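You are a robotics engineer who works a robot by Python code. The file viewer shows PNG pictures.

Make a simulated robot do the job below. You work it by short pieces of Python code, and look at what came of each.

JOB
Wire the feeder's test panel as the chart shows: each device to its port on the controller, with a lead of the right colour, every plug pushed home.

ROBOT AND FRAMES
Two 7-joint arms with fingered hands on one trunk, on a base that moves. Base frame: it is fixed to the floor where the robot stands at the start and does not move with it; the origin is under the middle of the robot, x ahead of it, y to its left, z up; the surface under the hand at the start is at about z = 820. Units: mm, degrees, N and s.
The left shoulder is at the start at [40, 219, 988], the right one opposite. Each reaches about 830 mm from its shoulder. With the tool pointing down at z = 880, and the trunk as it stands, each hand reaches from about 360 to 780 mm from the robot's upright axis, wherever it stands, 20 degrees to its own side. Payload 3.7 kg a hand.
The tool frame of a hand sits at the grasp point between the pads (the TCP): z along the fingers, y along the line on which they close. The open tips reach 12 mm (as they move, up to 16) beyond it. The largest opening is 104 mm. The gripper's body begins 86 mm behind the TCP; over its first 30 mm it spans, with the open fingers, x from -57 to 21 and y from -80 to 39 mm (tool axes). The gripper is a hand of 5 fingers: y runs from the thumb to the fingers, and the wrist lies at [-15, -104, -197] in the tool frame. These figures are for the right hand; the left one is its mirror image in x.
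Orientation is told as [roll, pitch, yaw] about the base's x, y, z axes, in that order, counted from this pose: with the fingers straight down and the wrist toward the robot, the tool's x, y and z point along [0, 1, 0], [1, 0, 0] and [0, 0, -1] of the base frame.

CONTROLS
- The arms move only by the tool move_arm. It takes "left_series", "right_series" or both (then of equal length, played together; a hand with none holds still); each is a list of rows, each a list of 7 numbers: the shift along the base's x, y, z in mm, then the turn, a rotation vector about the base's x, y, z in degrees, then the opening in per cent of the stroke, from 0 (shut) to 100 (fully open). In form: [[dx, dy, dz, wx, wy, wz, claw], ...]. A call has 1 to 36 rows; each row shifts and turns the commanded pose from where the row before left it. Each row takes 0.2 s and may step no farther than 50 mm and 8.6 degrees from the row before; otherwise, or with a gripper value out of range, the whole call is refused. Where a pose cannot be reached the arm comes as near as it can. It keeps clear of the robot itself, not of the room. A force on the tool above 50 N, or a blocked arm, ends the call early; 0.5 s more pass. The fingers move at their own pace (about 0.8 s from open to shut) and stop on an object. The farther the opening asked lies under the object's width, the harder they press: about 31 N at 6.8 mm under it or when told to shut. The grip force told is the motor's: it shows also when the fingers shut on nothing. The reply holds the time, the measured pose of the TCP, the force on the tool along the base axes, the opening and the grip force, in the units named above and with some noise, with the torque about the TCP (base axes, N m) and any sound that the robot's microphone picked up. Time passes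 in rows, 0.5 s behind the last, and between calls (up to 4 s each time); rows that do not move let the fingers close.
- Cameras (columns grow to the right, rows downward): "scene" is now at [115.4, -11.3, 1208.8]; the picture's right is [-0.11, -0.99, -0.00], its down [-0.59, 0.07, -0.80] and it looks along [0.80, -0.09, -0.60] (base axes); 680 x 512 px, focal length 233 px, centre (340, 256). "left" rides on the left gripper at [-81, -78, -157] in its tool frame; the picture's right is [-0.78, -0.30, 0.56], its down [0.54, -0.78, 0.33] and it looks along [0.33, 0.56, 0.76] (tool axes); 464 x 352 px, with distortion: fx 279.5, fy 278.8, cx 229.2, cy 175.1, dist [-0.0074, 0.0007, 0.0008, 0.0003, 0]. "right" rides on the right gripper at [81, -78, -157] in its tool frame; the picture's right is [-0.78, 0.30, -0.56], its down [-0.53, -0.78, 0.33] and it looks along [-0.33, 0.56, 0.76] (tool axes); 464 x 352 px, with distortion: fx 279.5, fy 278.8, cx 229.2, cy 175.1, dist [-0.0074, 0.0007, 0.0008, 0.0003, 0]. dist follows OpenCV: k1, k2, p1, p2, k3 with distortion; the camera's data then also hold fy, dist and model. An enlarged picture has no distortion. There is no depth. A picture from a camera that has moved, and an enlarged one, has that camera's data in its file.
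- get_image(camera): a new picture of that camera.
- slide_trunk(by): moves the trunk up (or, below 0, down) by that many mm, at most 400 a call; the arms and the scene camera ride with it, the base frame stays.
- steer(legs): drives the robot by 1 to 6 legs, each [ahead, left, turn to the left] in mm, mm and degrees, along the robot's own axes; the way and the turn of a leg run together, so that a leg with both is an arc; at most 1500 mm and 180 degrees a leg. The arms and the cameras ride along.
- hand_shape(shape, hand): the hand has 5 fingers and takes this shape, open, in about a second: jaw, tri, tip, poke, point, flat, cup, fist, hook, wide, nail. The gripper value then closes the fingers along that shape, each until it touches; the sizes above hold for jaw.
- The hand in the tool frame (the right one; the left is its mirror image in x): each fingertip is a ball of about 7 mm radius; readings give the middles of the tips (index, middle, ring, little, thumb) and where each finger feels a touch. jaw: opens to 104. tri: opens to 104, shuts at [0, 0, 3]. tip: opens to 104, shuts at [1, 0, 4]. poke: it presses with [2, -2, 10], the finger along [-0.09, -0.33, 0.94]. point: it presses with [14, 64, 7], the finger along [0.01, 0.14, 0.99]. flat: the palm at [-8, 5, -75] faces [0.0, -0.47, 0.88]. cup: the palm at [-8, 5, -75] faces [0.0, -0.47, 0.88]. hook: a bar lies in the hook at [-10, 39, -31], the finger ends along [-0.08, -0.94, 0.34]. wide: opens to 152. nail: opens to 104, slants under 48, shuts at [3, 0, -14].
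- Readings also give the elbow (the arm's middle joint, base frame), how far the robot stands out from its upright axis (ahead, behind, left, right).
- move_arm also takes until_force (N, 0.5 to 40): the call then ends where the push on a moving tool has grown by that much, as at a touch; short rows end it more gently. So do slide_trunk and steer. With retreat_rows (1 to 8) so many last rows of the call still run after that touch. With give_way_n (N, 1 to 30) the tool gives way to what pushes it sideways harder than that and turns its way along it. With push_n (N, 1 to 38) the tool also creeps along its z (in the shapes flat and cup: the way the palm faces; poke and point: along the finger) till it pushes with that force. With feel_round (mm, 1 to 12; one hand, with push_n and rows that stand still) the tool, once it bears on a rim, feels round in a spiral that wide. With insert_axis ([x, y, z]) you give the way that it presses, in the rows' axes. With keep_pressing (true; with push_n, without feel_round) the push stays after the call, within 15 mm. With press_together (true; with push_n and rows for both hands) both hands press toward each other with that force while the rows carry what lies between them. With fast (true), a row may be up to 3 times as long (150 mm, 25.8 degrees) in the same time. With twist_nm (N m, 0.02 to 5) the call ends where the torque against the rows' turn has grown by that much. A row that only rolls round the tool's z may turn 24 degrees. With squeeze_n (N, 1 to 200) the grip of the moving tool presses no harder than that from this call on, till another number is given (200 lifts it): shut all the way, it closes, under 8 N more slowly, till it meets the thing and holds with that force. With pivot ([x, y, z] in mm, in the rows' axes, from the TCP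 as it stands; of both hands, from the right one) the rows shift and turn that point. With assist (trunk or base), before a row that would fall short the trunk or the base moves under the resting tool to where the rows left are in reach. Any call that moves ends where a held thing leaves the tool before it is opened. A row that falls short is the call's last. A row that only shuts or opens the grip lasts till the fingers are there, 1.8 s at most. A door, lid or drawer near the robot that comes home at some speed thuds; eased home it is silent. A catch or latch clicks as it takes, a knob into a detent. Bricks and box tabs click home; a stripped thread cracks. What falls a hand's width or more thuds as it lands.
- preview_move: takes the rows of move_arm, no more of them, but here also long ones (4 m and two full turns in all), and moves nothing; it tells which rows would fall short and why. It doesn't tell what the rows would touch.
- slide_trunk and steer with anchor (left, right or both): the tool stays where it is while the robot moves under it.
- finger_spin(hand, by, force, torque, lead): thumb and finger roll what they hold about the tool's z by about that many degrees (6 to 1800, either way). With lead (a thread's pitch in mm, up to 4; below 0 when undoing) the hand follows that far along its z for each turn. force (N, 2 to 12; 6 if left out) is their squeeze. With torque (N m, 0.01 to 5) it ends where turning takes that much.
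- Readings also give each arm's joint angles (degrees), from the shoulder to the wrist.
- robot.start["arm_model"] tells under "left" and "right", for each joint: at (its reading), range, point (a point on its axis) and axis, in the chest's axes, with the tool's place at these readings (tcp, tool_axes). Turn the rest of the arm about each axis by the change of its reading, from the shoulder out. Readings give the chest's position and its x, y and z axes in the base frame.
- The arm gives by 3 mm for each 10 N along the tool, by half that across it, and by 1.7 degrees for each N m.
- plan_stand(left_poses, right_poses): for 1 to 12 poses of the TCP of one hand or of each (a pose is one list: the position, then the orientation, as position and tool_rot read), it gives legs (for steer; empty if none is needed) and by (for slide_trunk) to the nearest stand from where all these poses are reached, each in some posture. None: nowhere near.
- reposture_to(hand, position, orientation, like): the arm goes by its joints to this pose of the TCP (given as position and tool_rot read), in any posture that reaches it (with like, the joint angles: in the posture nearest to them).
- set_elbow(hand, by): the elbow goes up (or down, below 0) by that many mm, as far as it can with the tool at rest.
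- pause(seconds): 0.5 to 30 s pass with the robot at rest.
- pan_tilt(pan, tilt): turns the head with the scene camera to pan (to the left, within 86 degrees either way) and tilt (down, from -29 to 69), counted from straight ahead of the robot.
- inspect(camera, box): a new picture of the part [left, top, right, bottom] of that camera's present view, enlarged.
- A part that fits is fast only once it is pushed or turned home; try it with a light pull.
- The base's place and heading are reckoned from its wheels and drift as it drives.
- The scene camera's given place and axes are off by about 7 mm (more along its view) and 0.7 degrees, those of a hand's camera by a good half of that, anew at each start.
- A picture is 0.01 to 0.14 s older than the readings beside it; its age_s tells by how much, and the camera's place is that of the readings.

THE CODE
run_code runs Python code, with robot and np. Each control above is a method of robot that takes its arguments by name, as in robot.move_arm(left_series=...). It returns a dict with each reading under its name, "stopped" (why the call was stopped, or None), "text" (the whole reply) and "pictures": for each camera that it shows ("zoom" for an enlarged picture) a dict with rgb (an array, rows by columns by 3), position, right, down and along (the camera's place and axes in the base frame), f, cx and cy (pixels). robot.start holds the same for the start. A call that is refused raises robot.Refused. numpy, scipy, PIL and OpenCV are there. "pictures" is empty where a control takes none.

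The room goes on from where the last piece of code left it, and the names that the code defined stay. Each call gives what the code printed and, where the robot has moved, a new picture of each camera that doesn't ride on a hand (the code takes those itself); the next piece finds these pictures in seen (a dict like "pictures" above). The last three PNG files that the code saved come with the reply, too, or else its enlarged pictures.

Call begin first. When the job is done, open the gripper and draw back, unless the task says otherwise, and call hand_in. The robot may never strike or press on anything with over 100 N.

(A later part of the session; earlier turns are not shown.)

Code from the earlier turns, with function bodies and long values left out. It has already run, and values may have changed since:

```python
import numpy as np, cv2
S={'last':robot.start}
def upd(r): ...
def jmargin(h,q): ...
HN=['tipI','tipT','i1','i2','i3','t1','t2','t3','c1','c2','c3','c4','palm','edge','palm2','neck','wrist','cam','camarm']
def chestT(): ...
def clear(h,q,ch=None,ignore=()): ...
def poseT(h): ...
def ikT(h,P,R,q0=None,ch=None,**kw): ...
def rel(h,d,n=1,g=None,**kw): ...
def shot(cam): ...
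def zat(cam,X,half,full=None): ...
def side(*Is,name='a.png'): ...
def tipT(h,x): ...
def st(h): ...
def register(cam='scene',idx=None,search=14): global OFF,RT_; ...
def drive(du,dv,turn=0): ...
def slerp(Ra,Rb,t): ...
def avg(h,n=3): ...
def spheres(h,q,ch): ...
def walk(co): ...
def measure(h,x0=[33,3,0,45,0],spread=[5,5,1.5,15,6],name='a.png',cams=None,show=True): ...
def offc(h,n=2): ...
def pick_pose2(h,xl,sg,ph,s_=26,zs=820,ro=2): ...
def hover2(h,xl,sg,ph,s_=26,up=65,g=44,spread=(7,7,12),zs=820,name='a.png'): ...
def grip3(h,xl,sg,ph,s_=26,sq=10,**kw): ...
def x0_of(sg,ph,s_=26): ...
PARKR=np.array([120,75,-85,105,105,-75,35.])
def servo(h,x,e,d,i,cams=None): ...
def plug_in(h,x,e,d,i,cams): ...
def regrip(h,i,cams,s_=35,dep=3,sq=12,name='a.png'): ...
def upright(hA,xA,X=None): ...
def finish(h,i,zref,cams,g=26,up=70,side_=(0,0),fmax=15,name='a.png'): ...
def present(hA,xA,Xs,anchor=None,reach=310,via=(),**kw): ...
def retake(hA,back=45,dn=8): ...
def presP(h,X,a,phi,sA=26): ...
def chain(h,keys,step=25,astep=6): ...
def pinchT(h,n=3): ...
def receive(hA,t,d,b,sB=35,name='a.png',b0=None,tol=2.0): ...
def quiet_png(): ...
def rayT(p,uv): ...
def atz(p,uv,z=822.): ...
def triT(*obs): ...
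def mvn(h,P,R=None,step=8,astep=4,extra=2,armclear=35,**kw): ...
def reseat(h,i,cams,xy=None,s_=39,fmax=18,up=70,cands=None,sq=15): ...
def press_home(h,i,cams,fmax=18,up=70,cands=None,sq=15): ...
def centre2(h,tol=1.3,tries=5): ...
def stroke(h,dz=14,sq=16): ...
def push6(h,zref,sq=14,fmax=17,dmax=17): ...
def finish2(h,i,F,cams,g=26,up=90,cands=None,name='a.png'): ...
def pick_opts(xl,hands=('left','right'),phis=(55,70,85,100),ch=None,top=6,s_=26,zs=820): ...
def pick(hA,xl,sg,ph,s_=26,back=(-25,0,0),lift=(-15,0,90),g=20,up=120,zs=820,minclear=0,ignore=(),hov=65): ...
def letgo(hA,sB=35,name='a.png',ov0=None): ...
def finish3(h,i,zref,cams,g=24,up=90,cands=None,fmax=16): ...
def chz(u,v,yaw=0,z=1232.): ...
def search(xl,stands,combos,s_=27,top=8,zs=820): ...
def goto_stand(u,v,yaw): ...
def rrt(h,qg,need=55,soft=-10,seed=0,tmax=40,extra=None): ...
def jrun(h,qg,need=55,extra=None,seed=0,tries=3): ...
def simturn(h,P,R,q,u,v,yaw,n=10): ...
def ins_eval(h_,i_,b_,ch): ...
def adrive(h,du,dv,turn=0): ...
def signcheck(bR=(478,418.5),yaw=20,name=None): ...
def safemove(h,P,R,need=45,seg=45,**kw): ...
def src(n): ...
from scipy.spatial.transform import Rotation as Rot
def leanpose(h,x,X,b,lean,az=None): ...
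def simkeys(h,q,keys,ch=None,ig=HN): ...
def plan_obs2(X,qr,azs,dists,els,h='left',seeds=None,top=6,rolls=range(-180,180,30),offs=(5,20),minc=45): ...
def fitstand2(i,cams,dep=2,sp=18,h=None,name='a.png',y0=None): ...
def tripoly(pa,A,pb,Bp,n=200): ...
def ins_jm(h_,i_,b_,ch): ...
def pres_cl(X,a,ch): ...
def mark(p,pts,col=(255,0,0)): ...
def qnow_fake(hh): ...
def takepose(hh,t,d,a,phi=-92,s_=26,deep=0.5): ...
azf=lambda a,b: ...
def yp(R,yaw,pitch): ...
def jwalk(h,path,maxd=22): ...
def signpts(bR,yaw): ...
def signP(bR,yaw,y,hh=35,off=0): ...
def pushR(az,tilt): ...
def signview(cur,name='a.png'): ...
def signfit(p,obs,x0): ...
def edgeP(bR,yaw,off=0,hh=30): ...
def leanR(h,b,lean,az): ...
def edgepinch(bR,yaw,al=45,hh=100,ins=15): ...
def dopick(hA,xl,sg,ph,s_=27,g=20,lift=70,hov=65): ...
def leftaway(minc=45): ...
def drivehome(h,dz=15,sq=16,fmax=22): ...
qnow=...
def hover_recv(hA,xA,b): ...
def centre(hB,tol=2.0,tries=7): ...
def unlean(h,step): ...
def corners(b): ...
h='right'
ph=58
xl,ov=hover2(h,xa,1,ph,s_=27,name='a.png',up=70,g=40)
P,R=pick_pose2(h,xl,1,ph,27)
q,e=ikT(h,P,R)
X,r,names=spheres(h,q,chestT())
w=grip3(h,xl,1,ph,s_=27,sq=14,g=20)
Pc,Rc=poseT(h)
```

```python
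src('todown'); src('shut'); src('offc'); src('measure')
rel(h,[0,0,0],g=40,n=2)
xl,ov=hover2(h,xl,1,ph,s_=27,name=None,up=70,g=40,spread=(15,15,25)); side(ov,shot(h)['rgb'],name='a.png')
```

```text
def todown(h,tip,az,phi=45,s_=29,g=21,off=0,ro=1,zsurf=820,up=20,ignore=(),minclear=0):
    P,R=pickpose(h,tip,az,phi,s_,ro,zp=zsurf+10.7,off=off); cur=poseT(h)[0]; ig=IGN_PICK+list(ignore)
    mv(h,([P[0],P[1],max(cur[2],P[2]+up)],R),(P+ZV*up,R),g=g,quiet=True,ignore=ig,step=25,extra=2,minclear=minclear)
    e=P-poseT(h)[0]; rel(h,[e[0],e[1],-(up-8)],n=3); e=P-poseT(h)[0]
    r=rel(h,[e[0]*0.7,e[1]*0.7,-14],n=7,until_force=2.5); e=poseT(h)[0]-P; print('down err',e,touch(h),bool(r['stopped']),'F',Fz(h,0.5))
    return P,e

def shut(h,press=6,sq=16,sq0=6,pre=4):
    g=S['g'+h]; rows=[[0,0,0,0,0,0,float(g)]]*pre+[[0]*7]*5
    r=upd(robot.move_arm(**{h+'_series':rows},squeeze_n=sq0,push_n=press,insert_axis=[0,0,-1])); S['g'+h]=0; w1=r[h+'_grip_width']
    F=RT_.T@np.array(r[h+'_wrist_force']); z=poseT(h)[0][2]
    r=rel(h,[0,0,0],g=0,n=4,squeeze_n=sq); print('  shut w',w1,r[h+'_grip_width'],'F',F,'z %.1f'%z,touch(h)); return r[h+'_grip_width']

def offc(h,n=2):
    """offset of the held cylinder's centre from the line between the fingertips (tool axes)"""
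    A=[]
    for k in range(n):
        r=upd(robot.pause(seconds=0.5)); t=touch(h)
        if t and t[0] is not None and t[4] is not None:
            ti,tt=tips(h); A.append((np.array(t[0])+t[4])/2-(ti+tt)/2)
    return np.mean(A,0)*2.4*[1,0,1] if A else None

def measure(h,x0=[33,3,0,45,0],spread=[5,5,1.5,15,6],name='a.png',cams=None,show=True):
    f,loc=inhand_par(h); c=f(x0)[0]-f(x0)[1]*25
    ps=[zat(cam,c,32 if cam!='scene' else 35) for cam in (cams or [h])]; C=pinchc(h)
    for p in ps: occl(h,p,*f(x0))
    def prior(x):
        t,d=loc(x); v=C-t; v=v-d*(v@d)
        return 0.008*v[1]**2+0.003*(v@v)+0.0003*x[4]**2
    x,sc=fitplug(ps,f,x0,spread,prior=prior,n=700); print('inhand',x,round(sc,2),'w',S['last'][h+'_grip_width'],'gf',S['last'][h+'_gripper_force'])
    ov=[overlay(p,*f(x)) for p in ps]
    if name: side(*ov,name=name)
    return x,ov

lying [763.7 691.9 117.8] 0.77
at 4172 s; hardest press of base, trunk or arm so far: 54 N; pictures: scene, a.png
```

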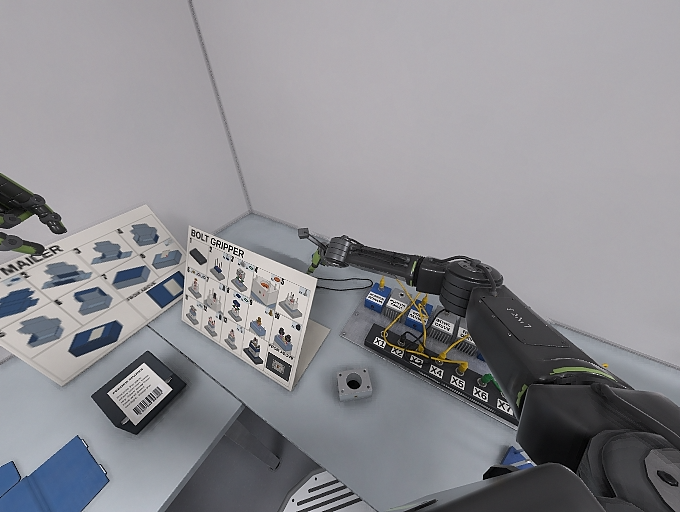

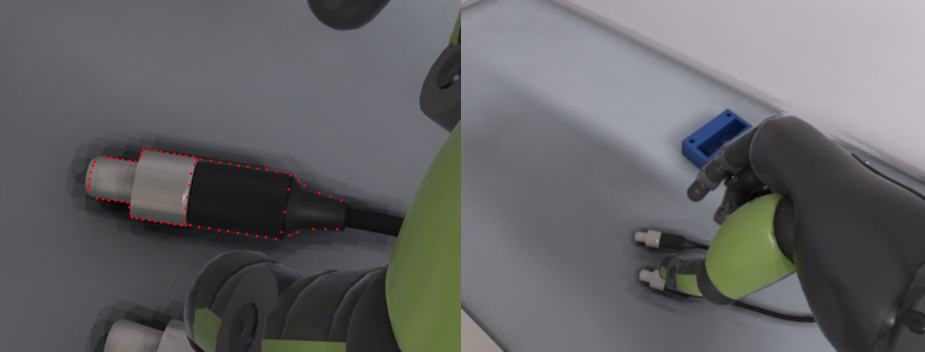

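```python
c,C=chestT()
for yaw in (45,55,62):
    ch=chz(c[0],c[1],yaw,c[2])
    for ph_ in (60,70,80,88):
        for daz in (0,12):
            P,R=pick_pose2(h,xl,1,ph_,27); R=Rot.from_euler('z',daz,degrees=True).as_matrix()@R
            q,e=ikT(h,P,R,qnow(h),ch); print(yaw,ph_,daz,np.round(q),round(e,1),round(jmargin(h,q)),clear(h,q,ch,ignore=HN),clear(h,q,ch,ignore=('table','fore')))
```

```text
45 60 0 [ 66.  12. -88.  42.  54. -28.  75.] 0.0 35 (68.6, 'fore', 'signleg') (49.1, 'i2', 'blue')
45 60 12 [ 66.  10. -87.  32.  89. -25.  32.] 0.0 30 (81.0, 'fore', 'plug9') (42.8, 'c2', 'blue')
45 70 0 [ 68.   7. -89.  38.  53. -37.  72.] 0.1 30 (49.1, 'fore', 'sign') (53.3, 'c2', 'blue')
45 70 12 [ 68.   7. -89.  31.  73. -32.  43.] 0.2 29 (62.9, 'fore', 'sign') (45.9, 'c3', 'blue')
45 80 0 [ 70.  -0. -91.  27.  54. -44.  65.] 0.0 23 (17.0, 'fore', 'sign') (56.7, 'c2', 'blue')
45 80 12 [ 70.   1. -91.  26.  65. -38.  46.] 0.0 24 (33.3, 'fore', 'sign') (50.6, 'c3', 'blue')
45 88 0 [ 70. -13. -97.   5.  63. -44.  53.] 4.3 3 (-24.0, 'fore', 'sign') (47.8, 'wrist', 'sign')
45 88 12 [ 71.  -6. -92.  16.  63. -41.  42.] 0.0 14 (4.9, 'fore', 'sign') (53.3, 'cam', 'signleg')
55 60 0 [ 63.  30. -86.  60.  42. -32.  91.] 0.0 53 (68.6, 'fore', 'signleg') (49.0, 'i2', 'blue')
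55 60 12 [ 67.  30. -93.  53.  71. -22.  60.] 0.0 51 (78.2, 'fore', 'plug9') (42.8, 'c2', 'blue')
55 70 0 [ 66.  26. -88.  57.  44. -42.  86.] 0.0 49 (63.3, 'fore', 'sign') (53.2, 'c2', 'blue')
55 70 12 [ 68.  27. -91.  54.  59. -33.  65.] 0.1 50 (82.1, 'fore', 'sign') (45.8, 'c3', 'blue')
55 80 0 [ 70.  21. -92.  52.  46. -50.  81.] 0.0 44 (43.3, 'fore', 'sign') (56.7, 'c2', 'blue')
55 80 12 [ 70.  23. -93.  52.  54. -42.  65.] 0.1 46 (59.9, 'fore', 'sign') (50.6, 'c3', 'blue')
55 88 0 [ 71.  15. -94.  46.  48. -55.  76.] 0.1 38 (25.6, 'fore', 'sign') (49.1, 'wrist', 'sign')
55 88 12 [ 72.  19. -95.  48.  52. -48.  64.] 0.2 42 (39.9, 'fore', 'sign') (53.4, 'cam', 'signleg')
62 60 0 [ 60.  42. -84.  69.  37. -34.  99.] 0.1 63 (68.6, 'fore', 'signleg') (49.1, 'i2', 'blue')
62 60 12 [ 64.  42. -91.  64.  60. -23.  73.] 0.0 56 (77.2, 'fore', 'plug9') (42.8, 'c2', 'blue')
62 70 0 [ 64.  38. -87.  67.  40. -44.  93.] 0.0 60 (69.3, 'fore', 'sign') (53.2, 'c2', 'blue')
62 70 12 [ 66.  39. -90.  64.  53. -34.  73.] 0.0 57 (88.3, 'fore', 'signleg') (45.7, 'c3', 'blue')
62 80 0 [ 68.  33. -90.  63.  43. -53.  87.] 0.0 56 (52.8, 'fore', 'sign') (56.7, 'c2', 'blue')
62 80 12 [ 69.  35. -92.  63.  49. -44.  73.] 0.0 55 (68.1, 'fore', 'sign') (50.6, 'c3', 'blue')
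62 88 0 [ 70.  28. -93.  58.  45. -59.  83.] 0.1 51 (38.8, 'fore', 'sign') (49.1, 'wrist', 'sign')
62 88 12 [ 71.  31. -94.  60.  48. -51.  71.] 0.1 53 (52.2, 'fore', 'sign') (53.3, 'cam', 'signleg')
at 4172 s; hardest press of base, trunk or arm so far: 54 N; pictures: none, as the robot has not moved
```

```python
ph=68
w=grip3(h,xl,1,ph,s_=27,sq=7,g=19,press=9); print(w); st(h)
print(avg(h,1),offc(h,3)); print(avg(h,1),offc(h,3)); side(zat(h,poseT(h)[0],45)['rgb'],name='a.png')
```

```text
down err [0.3 0.6 0.7] [[-5.1, 17.1, 11.2], None, None, None, None] True F [-0.   0.3  0.5]
  shut w 9.2 9.4 F [2.  0.9 8. ] z 833.8 [[-2.1, 9.4, 8.4], None, None, None, [-0.1, -7.3, 3.2]]
  lifted w 9.3 gf 3.1 tips [[1.2, 11.9, 4.6], [1.1, -13.3, 2.6]] touch [[0.7, 7.3, 3.8], [0.8, -7.6, 2.6]]
9.3
right T [775.8 666.4 836.1] F [ 0.3 -0.2  0.4] w 9.3 gf 3.1 q [ 68  10 -88  42  50 -37  75] clr (7.3, 'tipI', 'table') []
w 9.3 gf 2.5 tips [[1.2, 11.9, 4.6], [1.1, -13.3, 2.6]] touch [[1.2, 7.3, 3.9], [0.7, -7.1, 3.2]] [-1.1  0.   0.1]
w 8.8 gf 3.5 tips [[1.2, 11.9, 4.6], [0.8, -12.5, 3.4]] touch [[1.0, 6.2, 4.3], [0.0, -7.0, 3.1]] [-0.  0. -1.]
at 4187 s; hardest press of base, trunk or arm so far: 54 N; pictures: scene, a.png
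```

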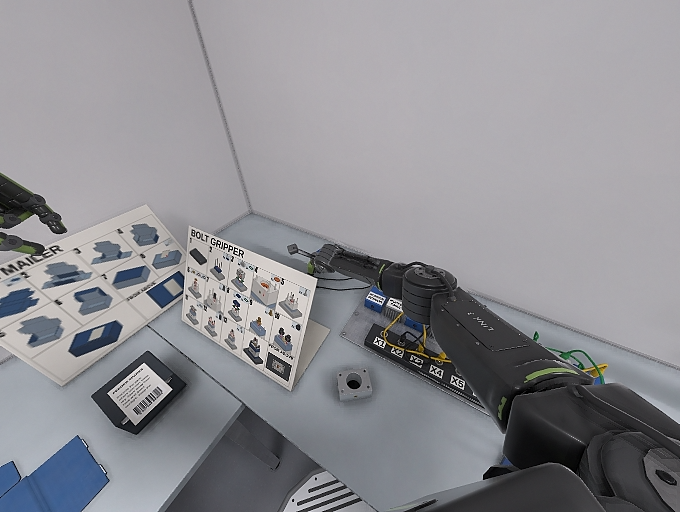

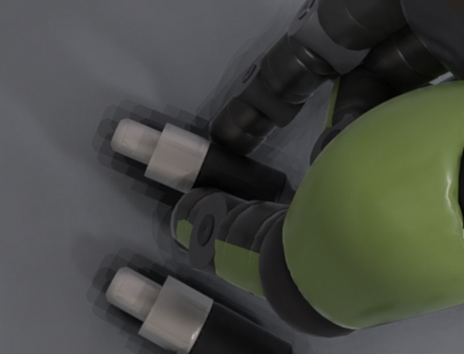

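```python
rel(h,[0,0,0],g=0,n=4,squeeze_n=12); print(avg(h,1),offc(h,3))
rel(h,[0,0,18],n=3); print(avg(h,1),offc(h,3)); print(avg(h,1),offc(h,4)); side(zat(h,poseT(h)[0],45)['rgb'],name='a.png')
```

```text
w 8.0 gf 5.3 tips [[0.8, 11.6, 4.6], [-0.6, -12.0, 3.6]] touch [[0.8, 8.1, 3.9], [0.0, -5.8, 3.5]] [-0.6  0.  -0.5]
w 8.9 gf 5.6 tips [[1.0, 10.9, 4.2], [1.4, -13.0, 2.6]] touch [[2.0, 7.3, 4.2], [1.1, -7.1, 3.3]] [0.9 0.  0.8]
w 8.9 gf 5.8 tips [[1.0, 10.9, 4.2], [1.4, -13.0, 2.6]] touch [[2.1, 6.7, 4.3], [0.6, -7.5, 2.3]] [1.4 0.  0.5]
at 4195 s; hardest press of base, trunk or arm so far: 54 N; pictures: scene, a.png
```

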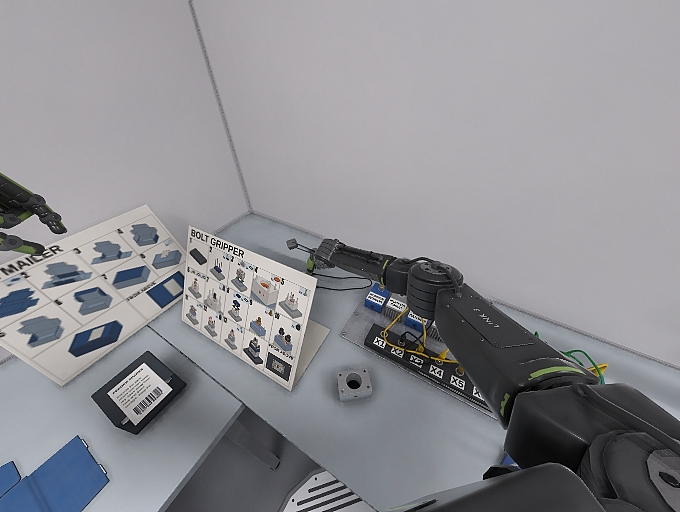

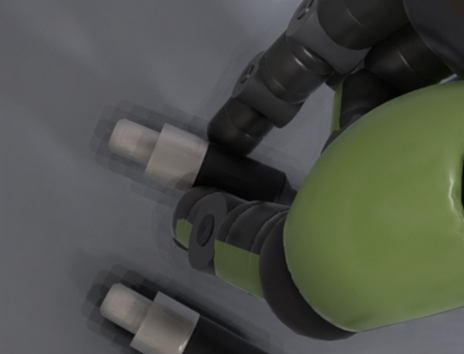

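```python
Pc,Rc=poseT(h); R2=pick_pose2(h,xl,1,50,27)[1]; R3=pick_pose2(h,xl,1,38,27)[1]
K=[([788,645,930],slerp(Rc,R2,0.3)),([797,620,1020],slerp(Rc,R2,0.6)),([797,595,1120],R2),([795,575,1220],slerp(R2,R3,.5)),([785,560,1310],R3),([770,545,1390],R3)]
for oo in simkeys(h,qnow(h),[(Pc,Rc)]+K,ig=HN): print(oo)
for P_,R_ in K[:3]:
    mvn(h,P_,R_,step=14,armclear=45,extra=0); st(h); oc=offc(h,1); print(oc)
    if S['last'][h+'_grip_width']<3 or oc is None: break
side(zat('scene',[[790,560,1200],[790,560,820],[830,400,820]],60)['rgb'],name='a.png')
```

```text
([73, 23, -84, 62, 53, -44, 78], np.float64(0.0), 38, (58.5, 'fore', 'sign'))
([78, 32, -80, 74, 59, -49, 78], np.float64(0.0), 49, (90.5, 'fore', 'sign'))
([84, 40, -74, 83, 67, -53, 78], np.float64(0.0), 57, (140.2, 'fore', 'sign'))
([91, 43, -69, 84, 75, -58, 77], np.float64(0.0), 57, (173.3, 'fore', 'wall'))
([97, 43, -64, 83, 81, -63, 78], np.float64(0.0), 52, (174.4, 'fore', 'wall'))
([107, 40, -62, 77, 84, -72, 77], np.float64(0.0), 43, (181.8, 'fore', 'wall'))
right T [787.7 643.5 930. ] F [-0.2 -0.  -0.4] w 8.9 gf 5.4 q [ 73  23 -84  63  52 -45  79] clr (78.6, 'fore', 'sign') []
[2.4 0.  0.1]
right T [ 797.3  621.5 1020.8] F [ 0.4  0.  -0.8] w 8.9 gf 5.3 q [ 78  32 -80  75  58 -49  79] clr (128.2, 'fore', 'sign') []
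[0.5 0.  0.6]
right T [ 798.   595.5 1120.1] F [ 1.2  0.6 -0.8] w 8.9 gf 5.1 q [ 84  40 -74  83  67 -53  78] clr (144.6, 'edge', 'wall') []
[ 1.3  0.  -0. ]
at 4203 s; hardest press of base, trunk or arm so far: 54 N; pictures: scene, a.png
```

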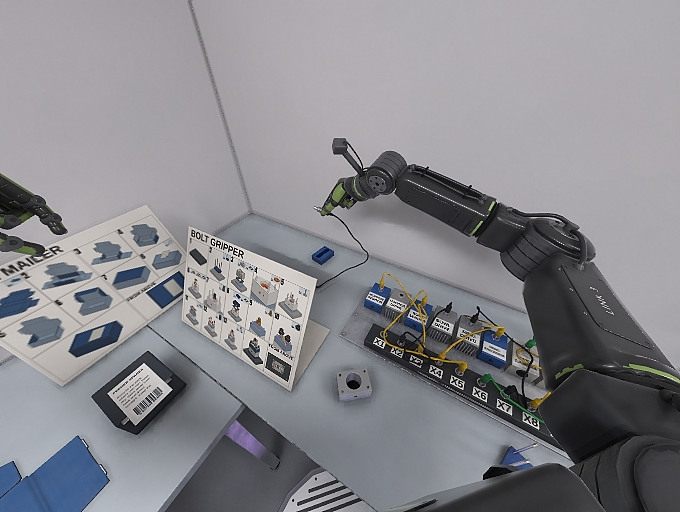

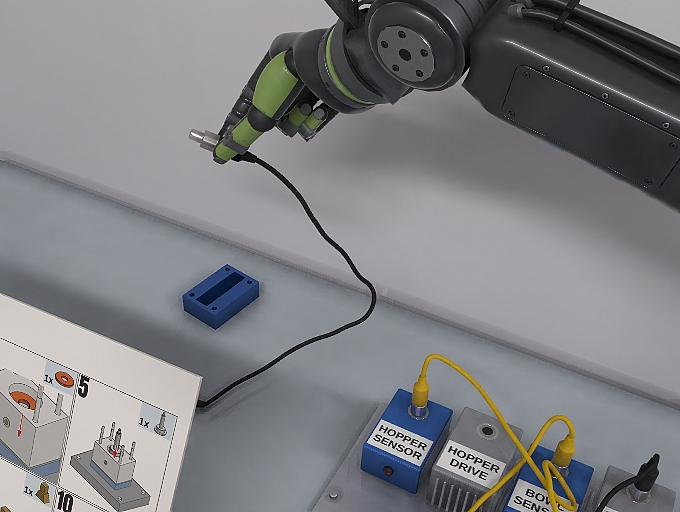

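```python
for P_,R_ in K[3:]:
    mvn(h,P_,R_,step=12,armclear=45,extra=0); st(h); oc=offc(h,1); print(oc)
    if S['last'][h+'_grip_width']<3 or oc is None: break
upd(robot.pan_tilt(pan=-15,tilt=25)); upd(robot.pause(seconds=2))
p1=zat('scene',[[770,545,1400],[790,520,900]],60); side(p1['rgb'],name='a.png')
```

```text
right T [ 794.1  575.3 1220.8] F [ 0.2 -0.4  0.1] w 7.3 gf 5.5 q [ 90  43 -68  85  74 -59  78] clr (148.2, 'palm', 'wall') []
[ 0.7  0.  -0.1]
right T [ 786.2  560.1 1306.1] F [-0.4 -0.7  0.1] w 7.8 gf 5.5 q [ 95  44 -62  84  79 -63  78] clr (153.8, 'palm', 'wall') []
[ 1.   0.  -0.2]
right T [ 770.5  543.8 1391.9] F [-0.8  0.1  0. ] w 9.2 gf 5.2 q [105  40 -60  78  83 -73  77] clr (170.3, 'palm', 'wall') []
[-1.4  0.  -0.4]
at 4220 s; hardest press of base, trunk or arm so far: 54 N; pictures: scene, a.png
```

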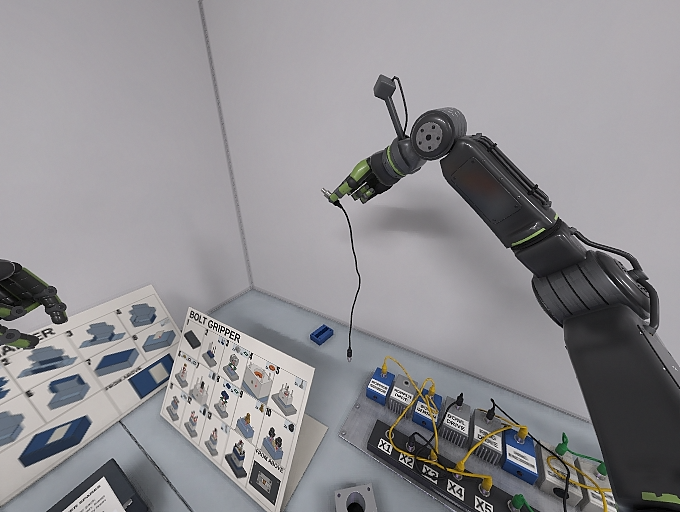

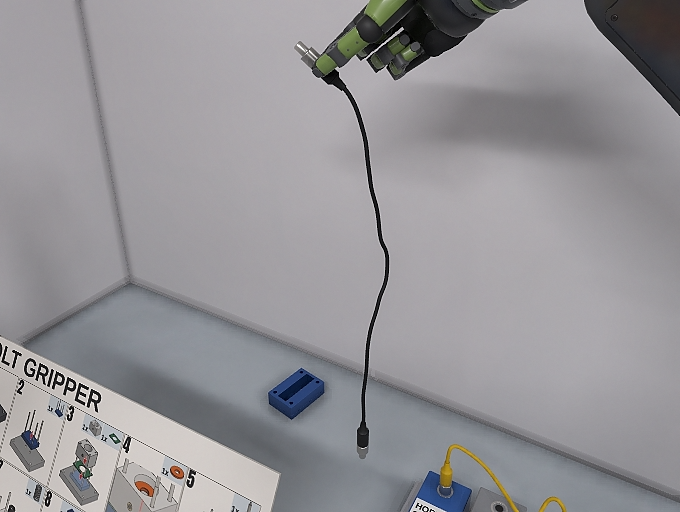

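```python
o_,v_=rayT(p1,(362,458)); 
for u_ in (760,785,810): X_=o_+v_*(u_-o_[0])/v_[0]; print(X_)
Pc,Rc=poseT(h)
def yawR(R,a): return Rot.from_euler('z',a,degrees=True).as_matrix()@R
K=[([735,490,1420],yawR(Rc,-4)),([670,420,1420],yawR(Rc,-6))]
for oo in simkeys(h,qnow(h),[(Pc,Rc)]+K,ig=HN): print(oo)
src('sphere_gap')
# laying poses from the stand (200,90,22)
for stand in ((170,75,22),(230,100,22),(270,108,22)):
    ch=chz(*stand); q=qnow(h); print(stand)
    for P_,ph_ in (([560,250,1400],38),([595,230,1260],38),([595,150,1100],45),([560,130,980],55),([515,200,880],68),([515,205,833],68)):
        R_=pick_pose2(h,[500,230,95],1,ph_,27)[1]; q,e=ikT(h,np.array(P_,float),R_,q,ch); print('  ',P_,np.round(q),round(e,1),round(jmargin(h,q)),clear(h,q,ch,ignore=('table',)))
```

```text
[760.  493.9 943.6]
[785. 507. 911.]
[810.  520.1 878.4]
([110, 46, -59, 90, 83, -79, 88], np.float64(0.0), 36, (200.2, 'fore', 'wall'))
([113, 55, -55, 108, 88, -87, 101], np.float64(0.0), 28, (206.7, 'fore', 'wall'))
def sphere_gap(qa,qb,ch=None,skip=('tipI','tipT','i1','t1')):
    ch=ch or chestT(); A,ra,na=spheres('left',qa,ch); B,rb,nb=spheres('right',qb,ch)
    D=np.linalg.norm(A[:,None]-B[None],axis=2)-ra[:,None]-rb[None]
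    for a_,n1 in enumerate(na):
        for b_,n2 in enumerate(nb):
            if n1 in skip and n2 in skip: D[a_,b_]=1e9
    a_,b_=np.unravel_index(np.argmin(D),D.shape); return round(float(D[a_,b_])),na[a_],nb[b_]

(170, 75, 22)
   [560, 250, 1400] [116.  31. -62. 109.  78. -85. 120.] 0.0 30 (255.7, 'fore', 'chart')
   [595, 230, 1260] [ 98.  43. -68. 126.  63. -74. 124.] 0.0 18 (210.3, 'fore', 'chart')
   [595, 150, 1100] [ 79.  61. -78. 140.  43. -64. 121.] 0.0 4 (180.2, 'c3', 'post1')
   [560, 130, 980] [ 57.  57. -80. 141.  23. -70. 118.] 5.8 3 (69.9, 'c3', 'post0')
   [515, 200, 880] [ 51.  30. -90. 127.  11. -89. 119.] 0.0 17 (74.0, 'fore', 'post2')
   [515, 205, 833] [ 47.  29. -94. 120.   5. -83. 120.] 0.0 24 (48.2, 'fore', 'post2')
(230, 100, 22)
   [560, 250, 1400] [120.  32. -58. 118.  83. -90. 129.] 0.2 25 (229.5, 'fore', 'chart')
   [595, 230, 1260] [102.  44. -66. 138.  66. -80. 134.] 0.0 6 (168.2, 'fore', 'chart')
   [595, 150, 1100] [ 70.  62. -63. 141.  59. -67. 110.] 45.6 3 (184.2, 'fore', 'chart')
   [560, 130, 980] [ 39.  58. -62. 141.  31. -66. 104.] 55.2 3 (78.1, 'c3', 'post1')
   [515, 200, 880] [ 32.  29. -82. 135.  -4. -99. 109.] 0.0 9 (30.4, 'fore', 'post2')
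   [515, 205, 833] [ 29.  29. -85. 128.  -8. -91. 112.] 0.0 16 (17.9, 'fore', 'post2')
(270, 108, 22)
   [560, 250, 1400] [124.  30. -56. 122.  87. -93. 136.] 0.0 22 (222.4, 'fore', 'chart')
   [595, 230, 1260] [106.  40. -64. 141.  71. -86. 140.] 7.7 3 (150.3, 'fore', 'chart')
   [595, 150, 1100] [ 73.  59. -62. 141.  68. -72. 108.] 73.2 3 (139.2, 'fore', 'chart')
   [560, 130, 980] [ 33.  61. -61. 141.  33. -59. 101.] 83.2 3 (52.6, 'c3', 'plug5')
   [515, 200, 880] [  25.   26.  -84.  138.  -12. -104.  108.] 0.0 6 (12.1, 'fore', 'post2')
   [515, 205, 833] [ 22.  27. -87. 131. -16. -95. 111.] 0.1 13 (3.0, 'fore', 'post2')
at 4220 s; hardest press of base, trunk or arm so far: 54 N; pictures: none, as the robot has not moved
```

```python
K=[([755,530,1455],Rc),([690,470,1460],yawR(Rc,-5)),([650,410,1455],yawR(Rc,-8))]
for oo in simkeys(h,qnow(h),[(Pc,Rc)]+K,ig=HN): print(oo)
for P_,R_ in K: mvn(h,P_,R_,step=11,armclear=45,extra=0)
st(h); print(offc(h,2))
c,C=chestT(); P_=poseT(h)[0]; rel_=C.T@(P_-c)
for s_ in ((243,130,45),(200,110,45),(160,70,45),(160,70,22)):
    ch=chz(*s_,c[2]); print(s_,ch[0]+ch[1]@rel_)
p1=zat('scene',[P_,P_-[0,0,520]],60); side(p1['rgb'],name='a.png')
```

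```text
([113, 36, -59, 71, 85, -79, 76], np.float64(0.0), 36, (196.5, 'fore', 'wall'))
([116, 44, -58, 92, 85, -86, 94], np.float64(0.0), 29, (214.5, 'fore', 'wall'))
([120, 51, -55, 106, 89, -92, 105], np.float64(0.0), 23, (216.2, 'fore', 'wall'))
right T [ 649.2  409.5 1455.6] F [ 0.5  0.3 -0.2] w 9.2 gf 5.3 q [120  50 -55 105  89 -93 105] clr (219.8, 'fore', 'wall') []
[-0.4  0.  -0. ]
(243, 130, 45) [ 649.6  321.8 1456.1]
(200, 110, 45) [ 606.6  301.8 1456.1]
(160, 70, 45) [ 566.6  261.8 1456.1]
(160, 70, 22) [ 609.2   87.7 1456.1]
at 4231 s; hardest press of base, trunk or arm so far: 54 N; pictures: scene, a.png
```

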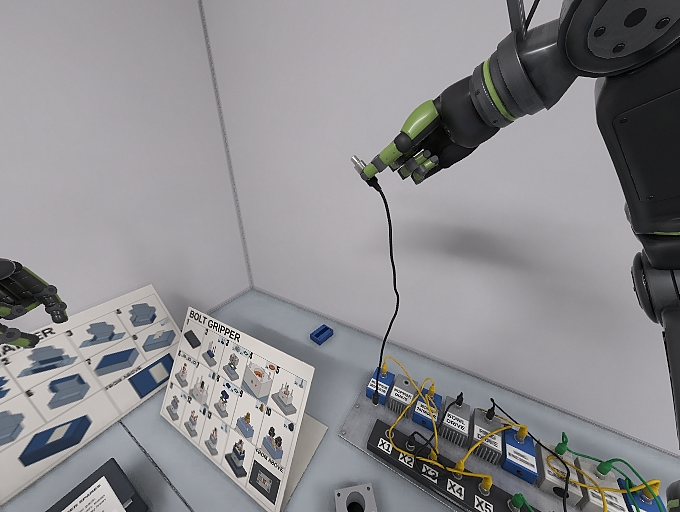

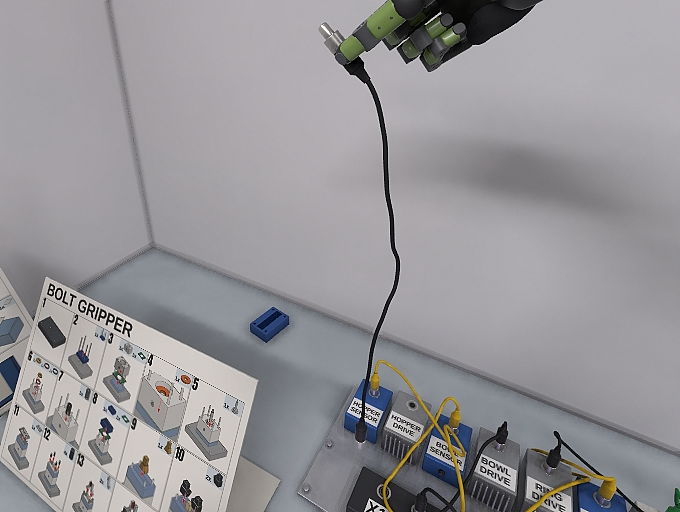

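```python
c,C=chestT(); drive(165-c[0],72-c[1]); st(h)
P_,R_=poseT(h); q=simturn(h,P_,R_,qnow(h),165,72,22)
print(offc(h,1))
```

```text
clear [(268.0, 'c3', 'mailer'), (219.7, 'fore', 'wall')]
None [] chest [ 159.9   67.  1235.8]
right T [ 567.1  263.4 1454.5] F [-0.7  0.8  0.6] w 9.3 gf 5.8 q [120  50 -55 105  89 -93 105] clr (241.2, 'fore', 'chart') []
[(np.float64(0.0), 24, 240.3, 340.8, 314), (np.float64(0.0), 26, 241.2, 322.4, 314), (np.float64(0.0), 27, 242.7, 304.6, 314), (np.float64(0.0), 29, 244.8, 287.5, 314), (np.float64(0.0), 30, 247.5, 271.3, 314), (np.float64(0.0), 31, 250.8, 256.1, 302), (np.float64(0.0), 33, 254.5, 241.9, 285), (np.float64(0.0), 34, 258.8, 228.8, 269), (np.float64(0.0), 35, 263.5, 216.9, 252), (np.float64(0.0), 36, 268.6, 206.4, 235)] [116.  27. -57.  91.  89. -79.  95.]
[-0.5  0.   0.2]
at 4242 s; hardest press of base, trunk or arm so far: 54 N; pictures: scene
```

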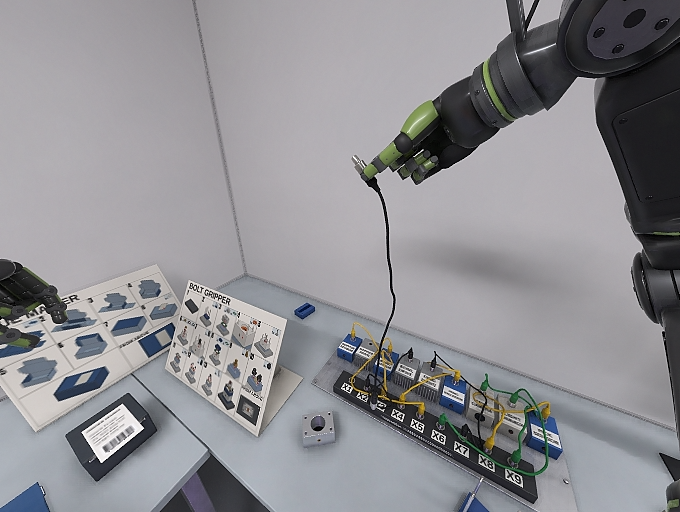

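```python
adrive(h,0,0,-23); upd(robot.pan_tilt(pan=-5,tilt=38)); register(); st(h); print(offc(h,1), chestT()[0])
P_=poseT(h)[0]; p1=zat('scene',[P_-[0,0,300],P_-[0,0,640]],80); side(p1['rgb'],name='a.png')
```

```text
None [] chest [ 162.    68.4 1234.3] 22 tcp [ 567.8  261.5 1455.2] [116  26 -57  90  89 -80  95] (271.4, 'fore', 'chart') 6.9
too few
right T [ 567.7  261.4 1455.3] F [-0.5 -1.   0.1] w 6.9 gf 5.2 q [116  26 -57  90  89 -80  95] clr (271.5, 'fore', 'chart') []
[1.2 0.  0.4] [ 162.    68.4 1234.3]
at 4256 s; hardest press of base, trunk or arm so far: 54 N; pictures: scene, a.png
```

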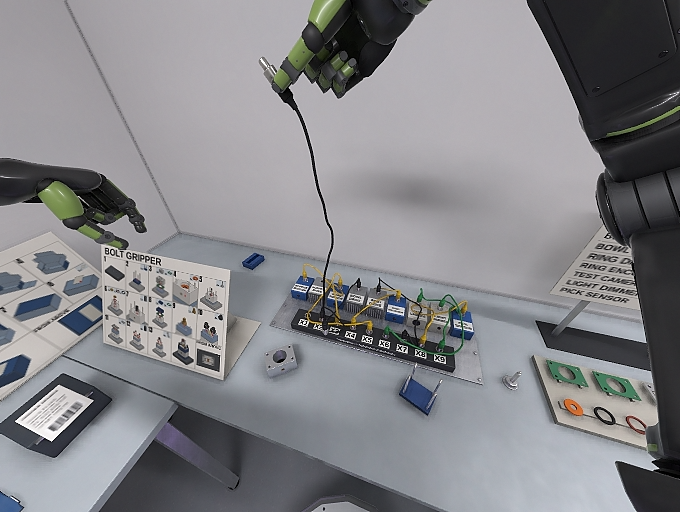

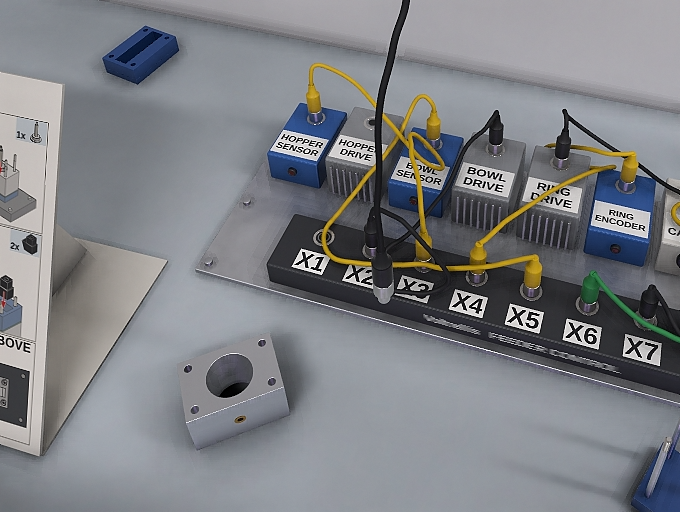

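```python
o_,v_=rayT(p1,(383,302))
for u_ in (560,580,600): X_=o_+v_*(u_-o_[0])/v_[0]; print(X_)
def RA(az,ph_): return pick_pose2('right',[500,230,az],1,ph_,27)[1]
Pc,Rc=poseT(h)
K=[([585,280,1390],Rc),([585,285,1320],RA(100,38)),([590,215,1265],RA(98,38)),([595,160,1170],RA(95,40)),([585,140,1060],RA(95,45)),([550,160,950],RA(95,55)),([515,205,880],RA(95,62))]
for oo in simkeys(h,qnow(h),[(Pc,Rc)]+K,ig=('table',)): print(oo)
for P_,R_ in K[:2]: mvn(h,P_,R_,step=10,armclear=45,extra=0)
upd(robot.pause(seconds=2)); st(h)
P_=poseT(h)[0]; p1=zat('scene',[P_-[0,0,300],[600,235,820]],80); side(mark(p1,[[600,235,820],[600,235,845]]),name='a.png')
```

```text
[560.  228.2 988.7]
[580.  237.1 955.9]
[600.  246.  923.2]
([108, 29, -60, 97, 83, -73, 97], np.float64(0.0), 37, (247.6, 'fore', 'chart'))
([104, 31, -67, 111, 68, -74, 116], np.float64(0.0), 33, (237.1, 'fore', 'chart'))
([97, 45, -66, 125, 66, -71, 118], np.float64(0.0), 19, (214.6, 'fore', 'chart'))
([85, 59, -71, 137, 53, -65, 121], np.float64(0.0), 7, (215.1, 'fore', 'chart'))
([71, 62, -80, 140, 33, -61, 123], np.float64(0.0), 4, (138.9, 'c3', 'post1'))
([60, 49, -90, 136, 15, -72, 126], np.float64(0.0), 4, (67.6, 'edge', 'post0'))
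([55, 32, -96, 125, 8, -81, 127], np.float64(0.0), 10, (64.5, 'edge', 'post0'))
right T [ 585.6  283.8 1321.3] F [-0.2  0.1 -1. ] w 9.1 gf 5.4 q [104  30 -66 111  68 -74 116] clr (237.7, 'fore', 'chart') []
at 4267 s; hardest press of base, trunk or arm so far: 54 N; pictures: scene, a.png
```

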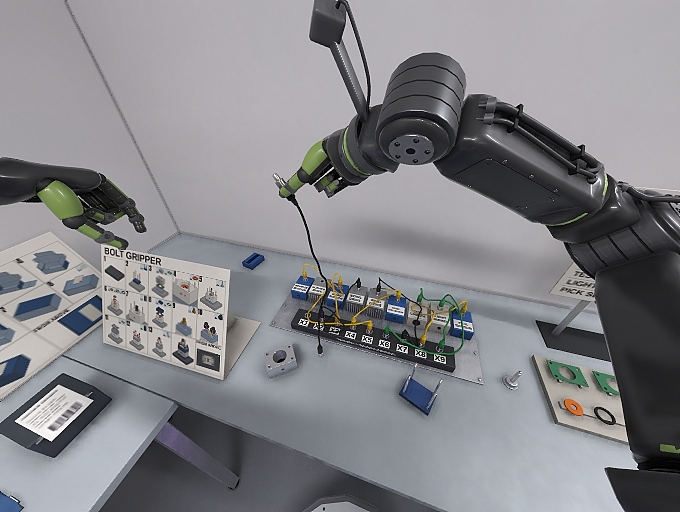

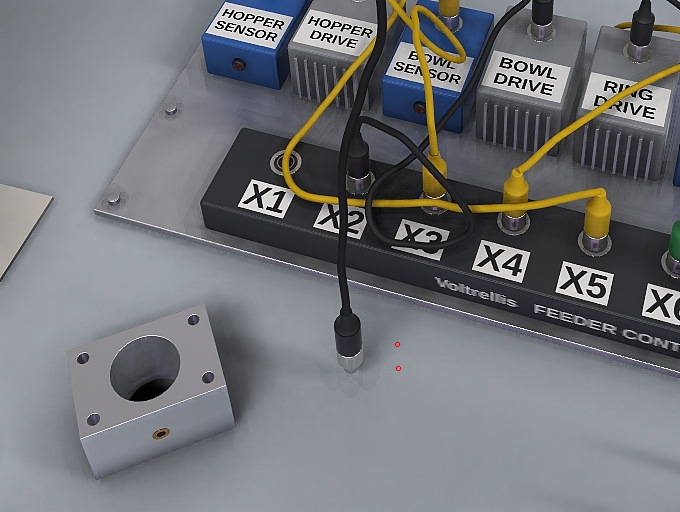

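```python
mvn(h,[590,258,1321],RA(100,38),step=6,extra=3)
for P_,R_ in [([592,225,1298],RA(99,38)),([594,185,1255],RA(98,38)),([597,155,1170],RA(95,40))]: mvn(h,P_,R_,step=9,armclear=45,extra=0)
st(h); p1=zat('scene',[[600,235,820],[590,100,1000]],90); side(p1['rgb'],name='a.png')
```

```text
right T [ 597.3  155.6 1169.7] F [-0.9  0.2 -0.1] w 9.1 gf 5.5 q [ 84  60 -70 138  54 -65 120] clr (236.5, 'fore', 'chart') []
at 4283 s; hardest press of base, trunk or arm so far: 54 N; pictures: scene, a.png
```

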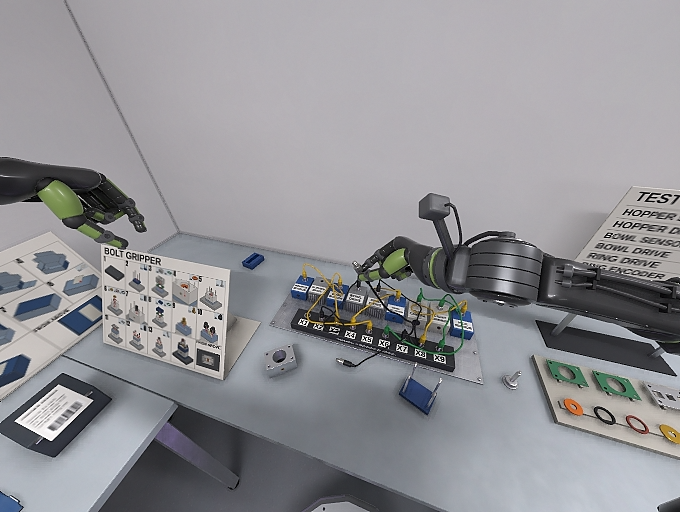

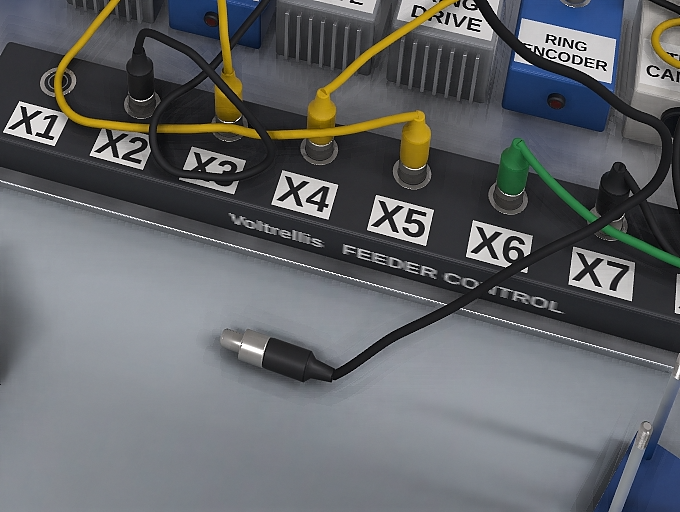

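```python
Pc,Rc=poseT(h)
K=[([560,200,1100],RA(95,45)),([520,235,1010],RA(95,55)),([505,225,930],RA(95,62))]
for oo in simkeys(h,qnow(h),[(Pc,Rc)]+K,ig=('table',)): print(oo)
for P_,R_ in K[:2]: mvn(h,P_,R_,step=10,armclear=40,extra=0)
st(h); upd(robot.pan_tilt(pan=-8,tilt=47)); p1=zat('scene',[[600,235,820],[520,50,1000]],90); side(p1['rgb'],shot(h)['rgb'],name='a.png')
```

```text
([79, 46, -79, 139, 37, -75, 129], np.float64(0.0), 5, (197.1, 'c3', 'post0'))
([73, 30, -90, 133, 26, -87, 132], np.float64(0.0), 6, (156.0, 'tipI', 'alu'))
([67, 27, -99, 128, 18, -88, 133], np.float64(0.0), 12, (96.0, 'tipI', 'alu'))
right T [ 519.3  232.7 1011. ] F [-1.6 -0.9  0. ] w 9.1 gf 5.4 q [ 72  30 -89 134  26 -87 132] clr (157.9, 'tipI', 'alu') []
at 4290 s; hardest press of base, trunk or arm so far: 54 N; pictures: scene, a.png
```

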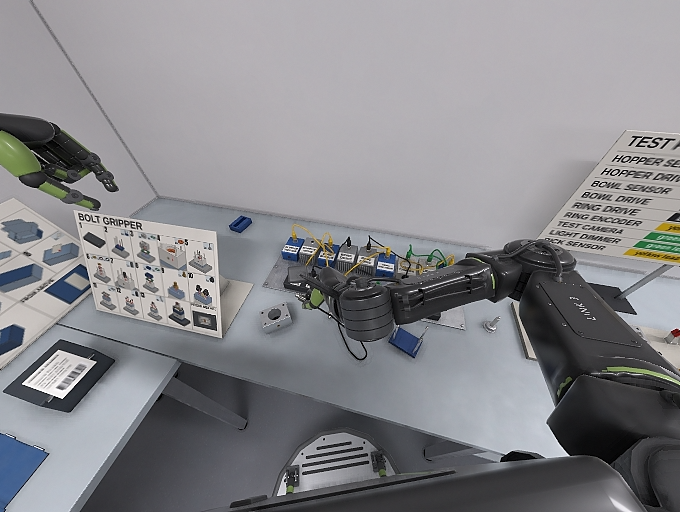

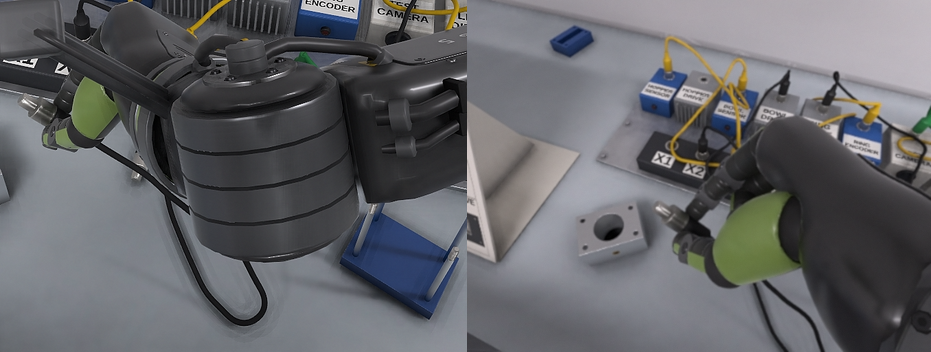

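```python
xA,ov2=measure(h,x0=x0_of(1,85,27),spread=[5,5,1.5,25,8],cams=[h,'scene'],name='a.png'); t,d=tipT(h,xA); print(t,d,np.degrees(np.arcsin(d[2])))
```

```text
inhand [ 31.1   5.5  -1.4 103.8  -4.2] 0.81 w 9.1 gf 5.7
[ 513.9  257.2 1030.7] [-0.1  0.7  0.8] 48.634270665519274
at 4290 s; hardest press of base, trunk or arm so far: 54 N; pictures: a.png
```

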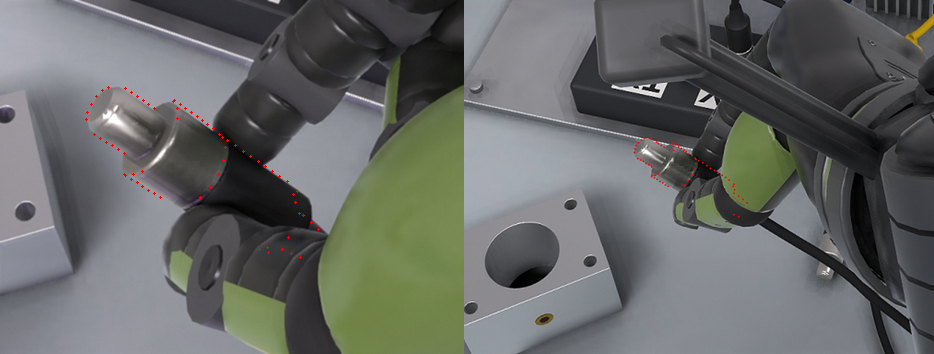

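```python
Pc,Rc=poseT(h)
K=[([505,222,930],RA(95,66)),([500,208,862],RA(95,72))]
for oo in simkeys(h,qnow(h),[(Pc,Rc)]+K+[([500,208,833],RA(95,72))],ig=('table',)): print(oo)
for P_,R_ in K: mvn(h,P_,R_,step=10,armclear=35,extra=0)
r=rel(h,[0,0,-30],n=10,until_force=2.0); st(h); print(r['stopped'])
side(zat(h,poseT(h)[0],50)['rgb'],name='a.png')
```

```text
([68, 25, -98, 128, 22, -91, 130], np.float64(0.0), 11, (98.4, 'tipI', 'alu'))
([63, 23, -104, 121, 17, -89, 130], np.float64(0.0), 18, (85.5, 'tipI', 'alu'))
([60, 23, -107, 117, 14, -86, 131], np.float64(0.0), 25, (74.6, 'fore', 'post2'))
right T [498.9 208.2 832.6] F [0.1 0.5 0.3] w 9.1 gf 5.7 q [  60   23 -106  118   13  -86  131] clr (3.8, 'tipI', 'table') []
None
at 4297 s; hardest press of base, trunk or arm so far: 54 N; pictures: scene, a.png
```

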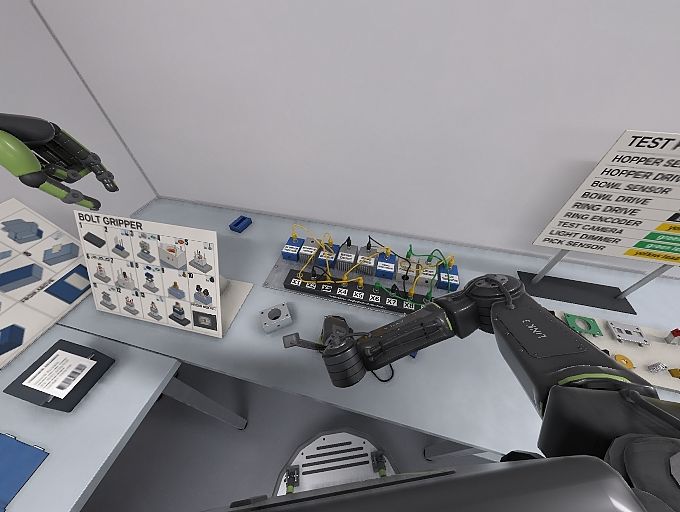

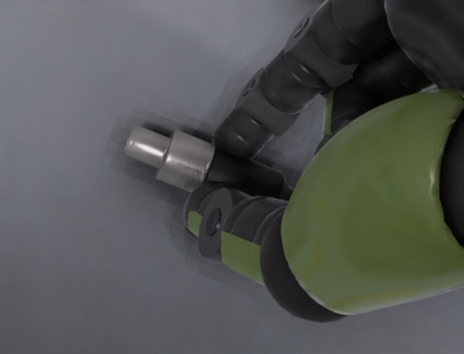

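```python
rel(h,[0,0,0],g=24,n=3,squeeze_n=18); rel(h,[0,0,100],n=6); Pc,Rc=poseT(h); mvn(h,[560,230,1100],RA(95,60),step=22,armclear=45); st(h)
jrun('right',PARKR,need=55)
c,C=chestT(); drive(270-c[0],107-c[1]); upd(robot.pan_tilt(pan=-8,tilt=47)); register(); c,C=chestT(); print(c,np.degrees(np.arctan2(C[1,0],C[0,0])))
p1=zat('scene',[[600,260,820],[480,40,820],[700,360,860]],50); side(p1['rgb'],name='a.png')
```

```text
right T [ 560.2  231.3 1102.1] F [-0.5 -0.9  0.6] w 27.4 gf 0.0 q [ 84  30 -76 128  49 -92 120] clr (215.9, 'tipI', 'plug2') []
  path [[120, 75, -85, 105, 105, -75, 35]]
right T [ 683.5  -34.9 1272.6] F [0.4 0.1 0. ] w 27.4 gf 0.1 q [116  75 -80 105 104 -77  36] clr (239.5, 'edge', 'chart') []
clear [(170.2, 'tipI', 'sign'), (159.5, 'fore', 'chart')]
None [] chest [ 272.1  104.2 1236.3]
register n 2 shift [ 0.2 -1.1] rot -0.19 res 0.11
[ 272.   104.9 1236.3] 21.908713236550458
at 4309 s; hardest press of base, trunk or arm so far: 54 N; pictures: scene, a.png
```

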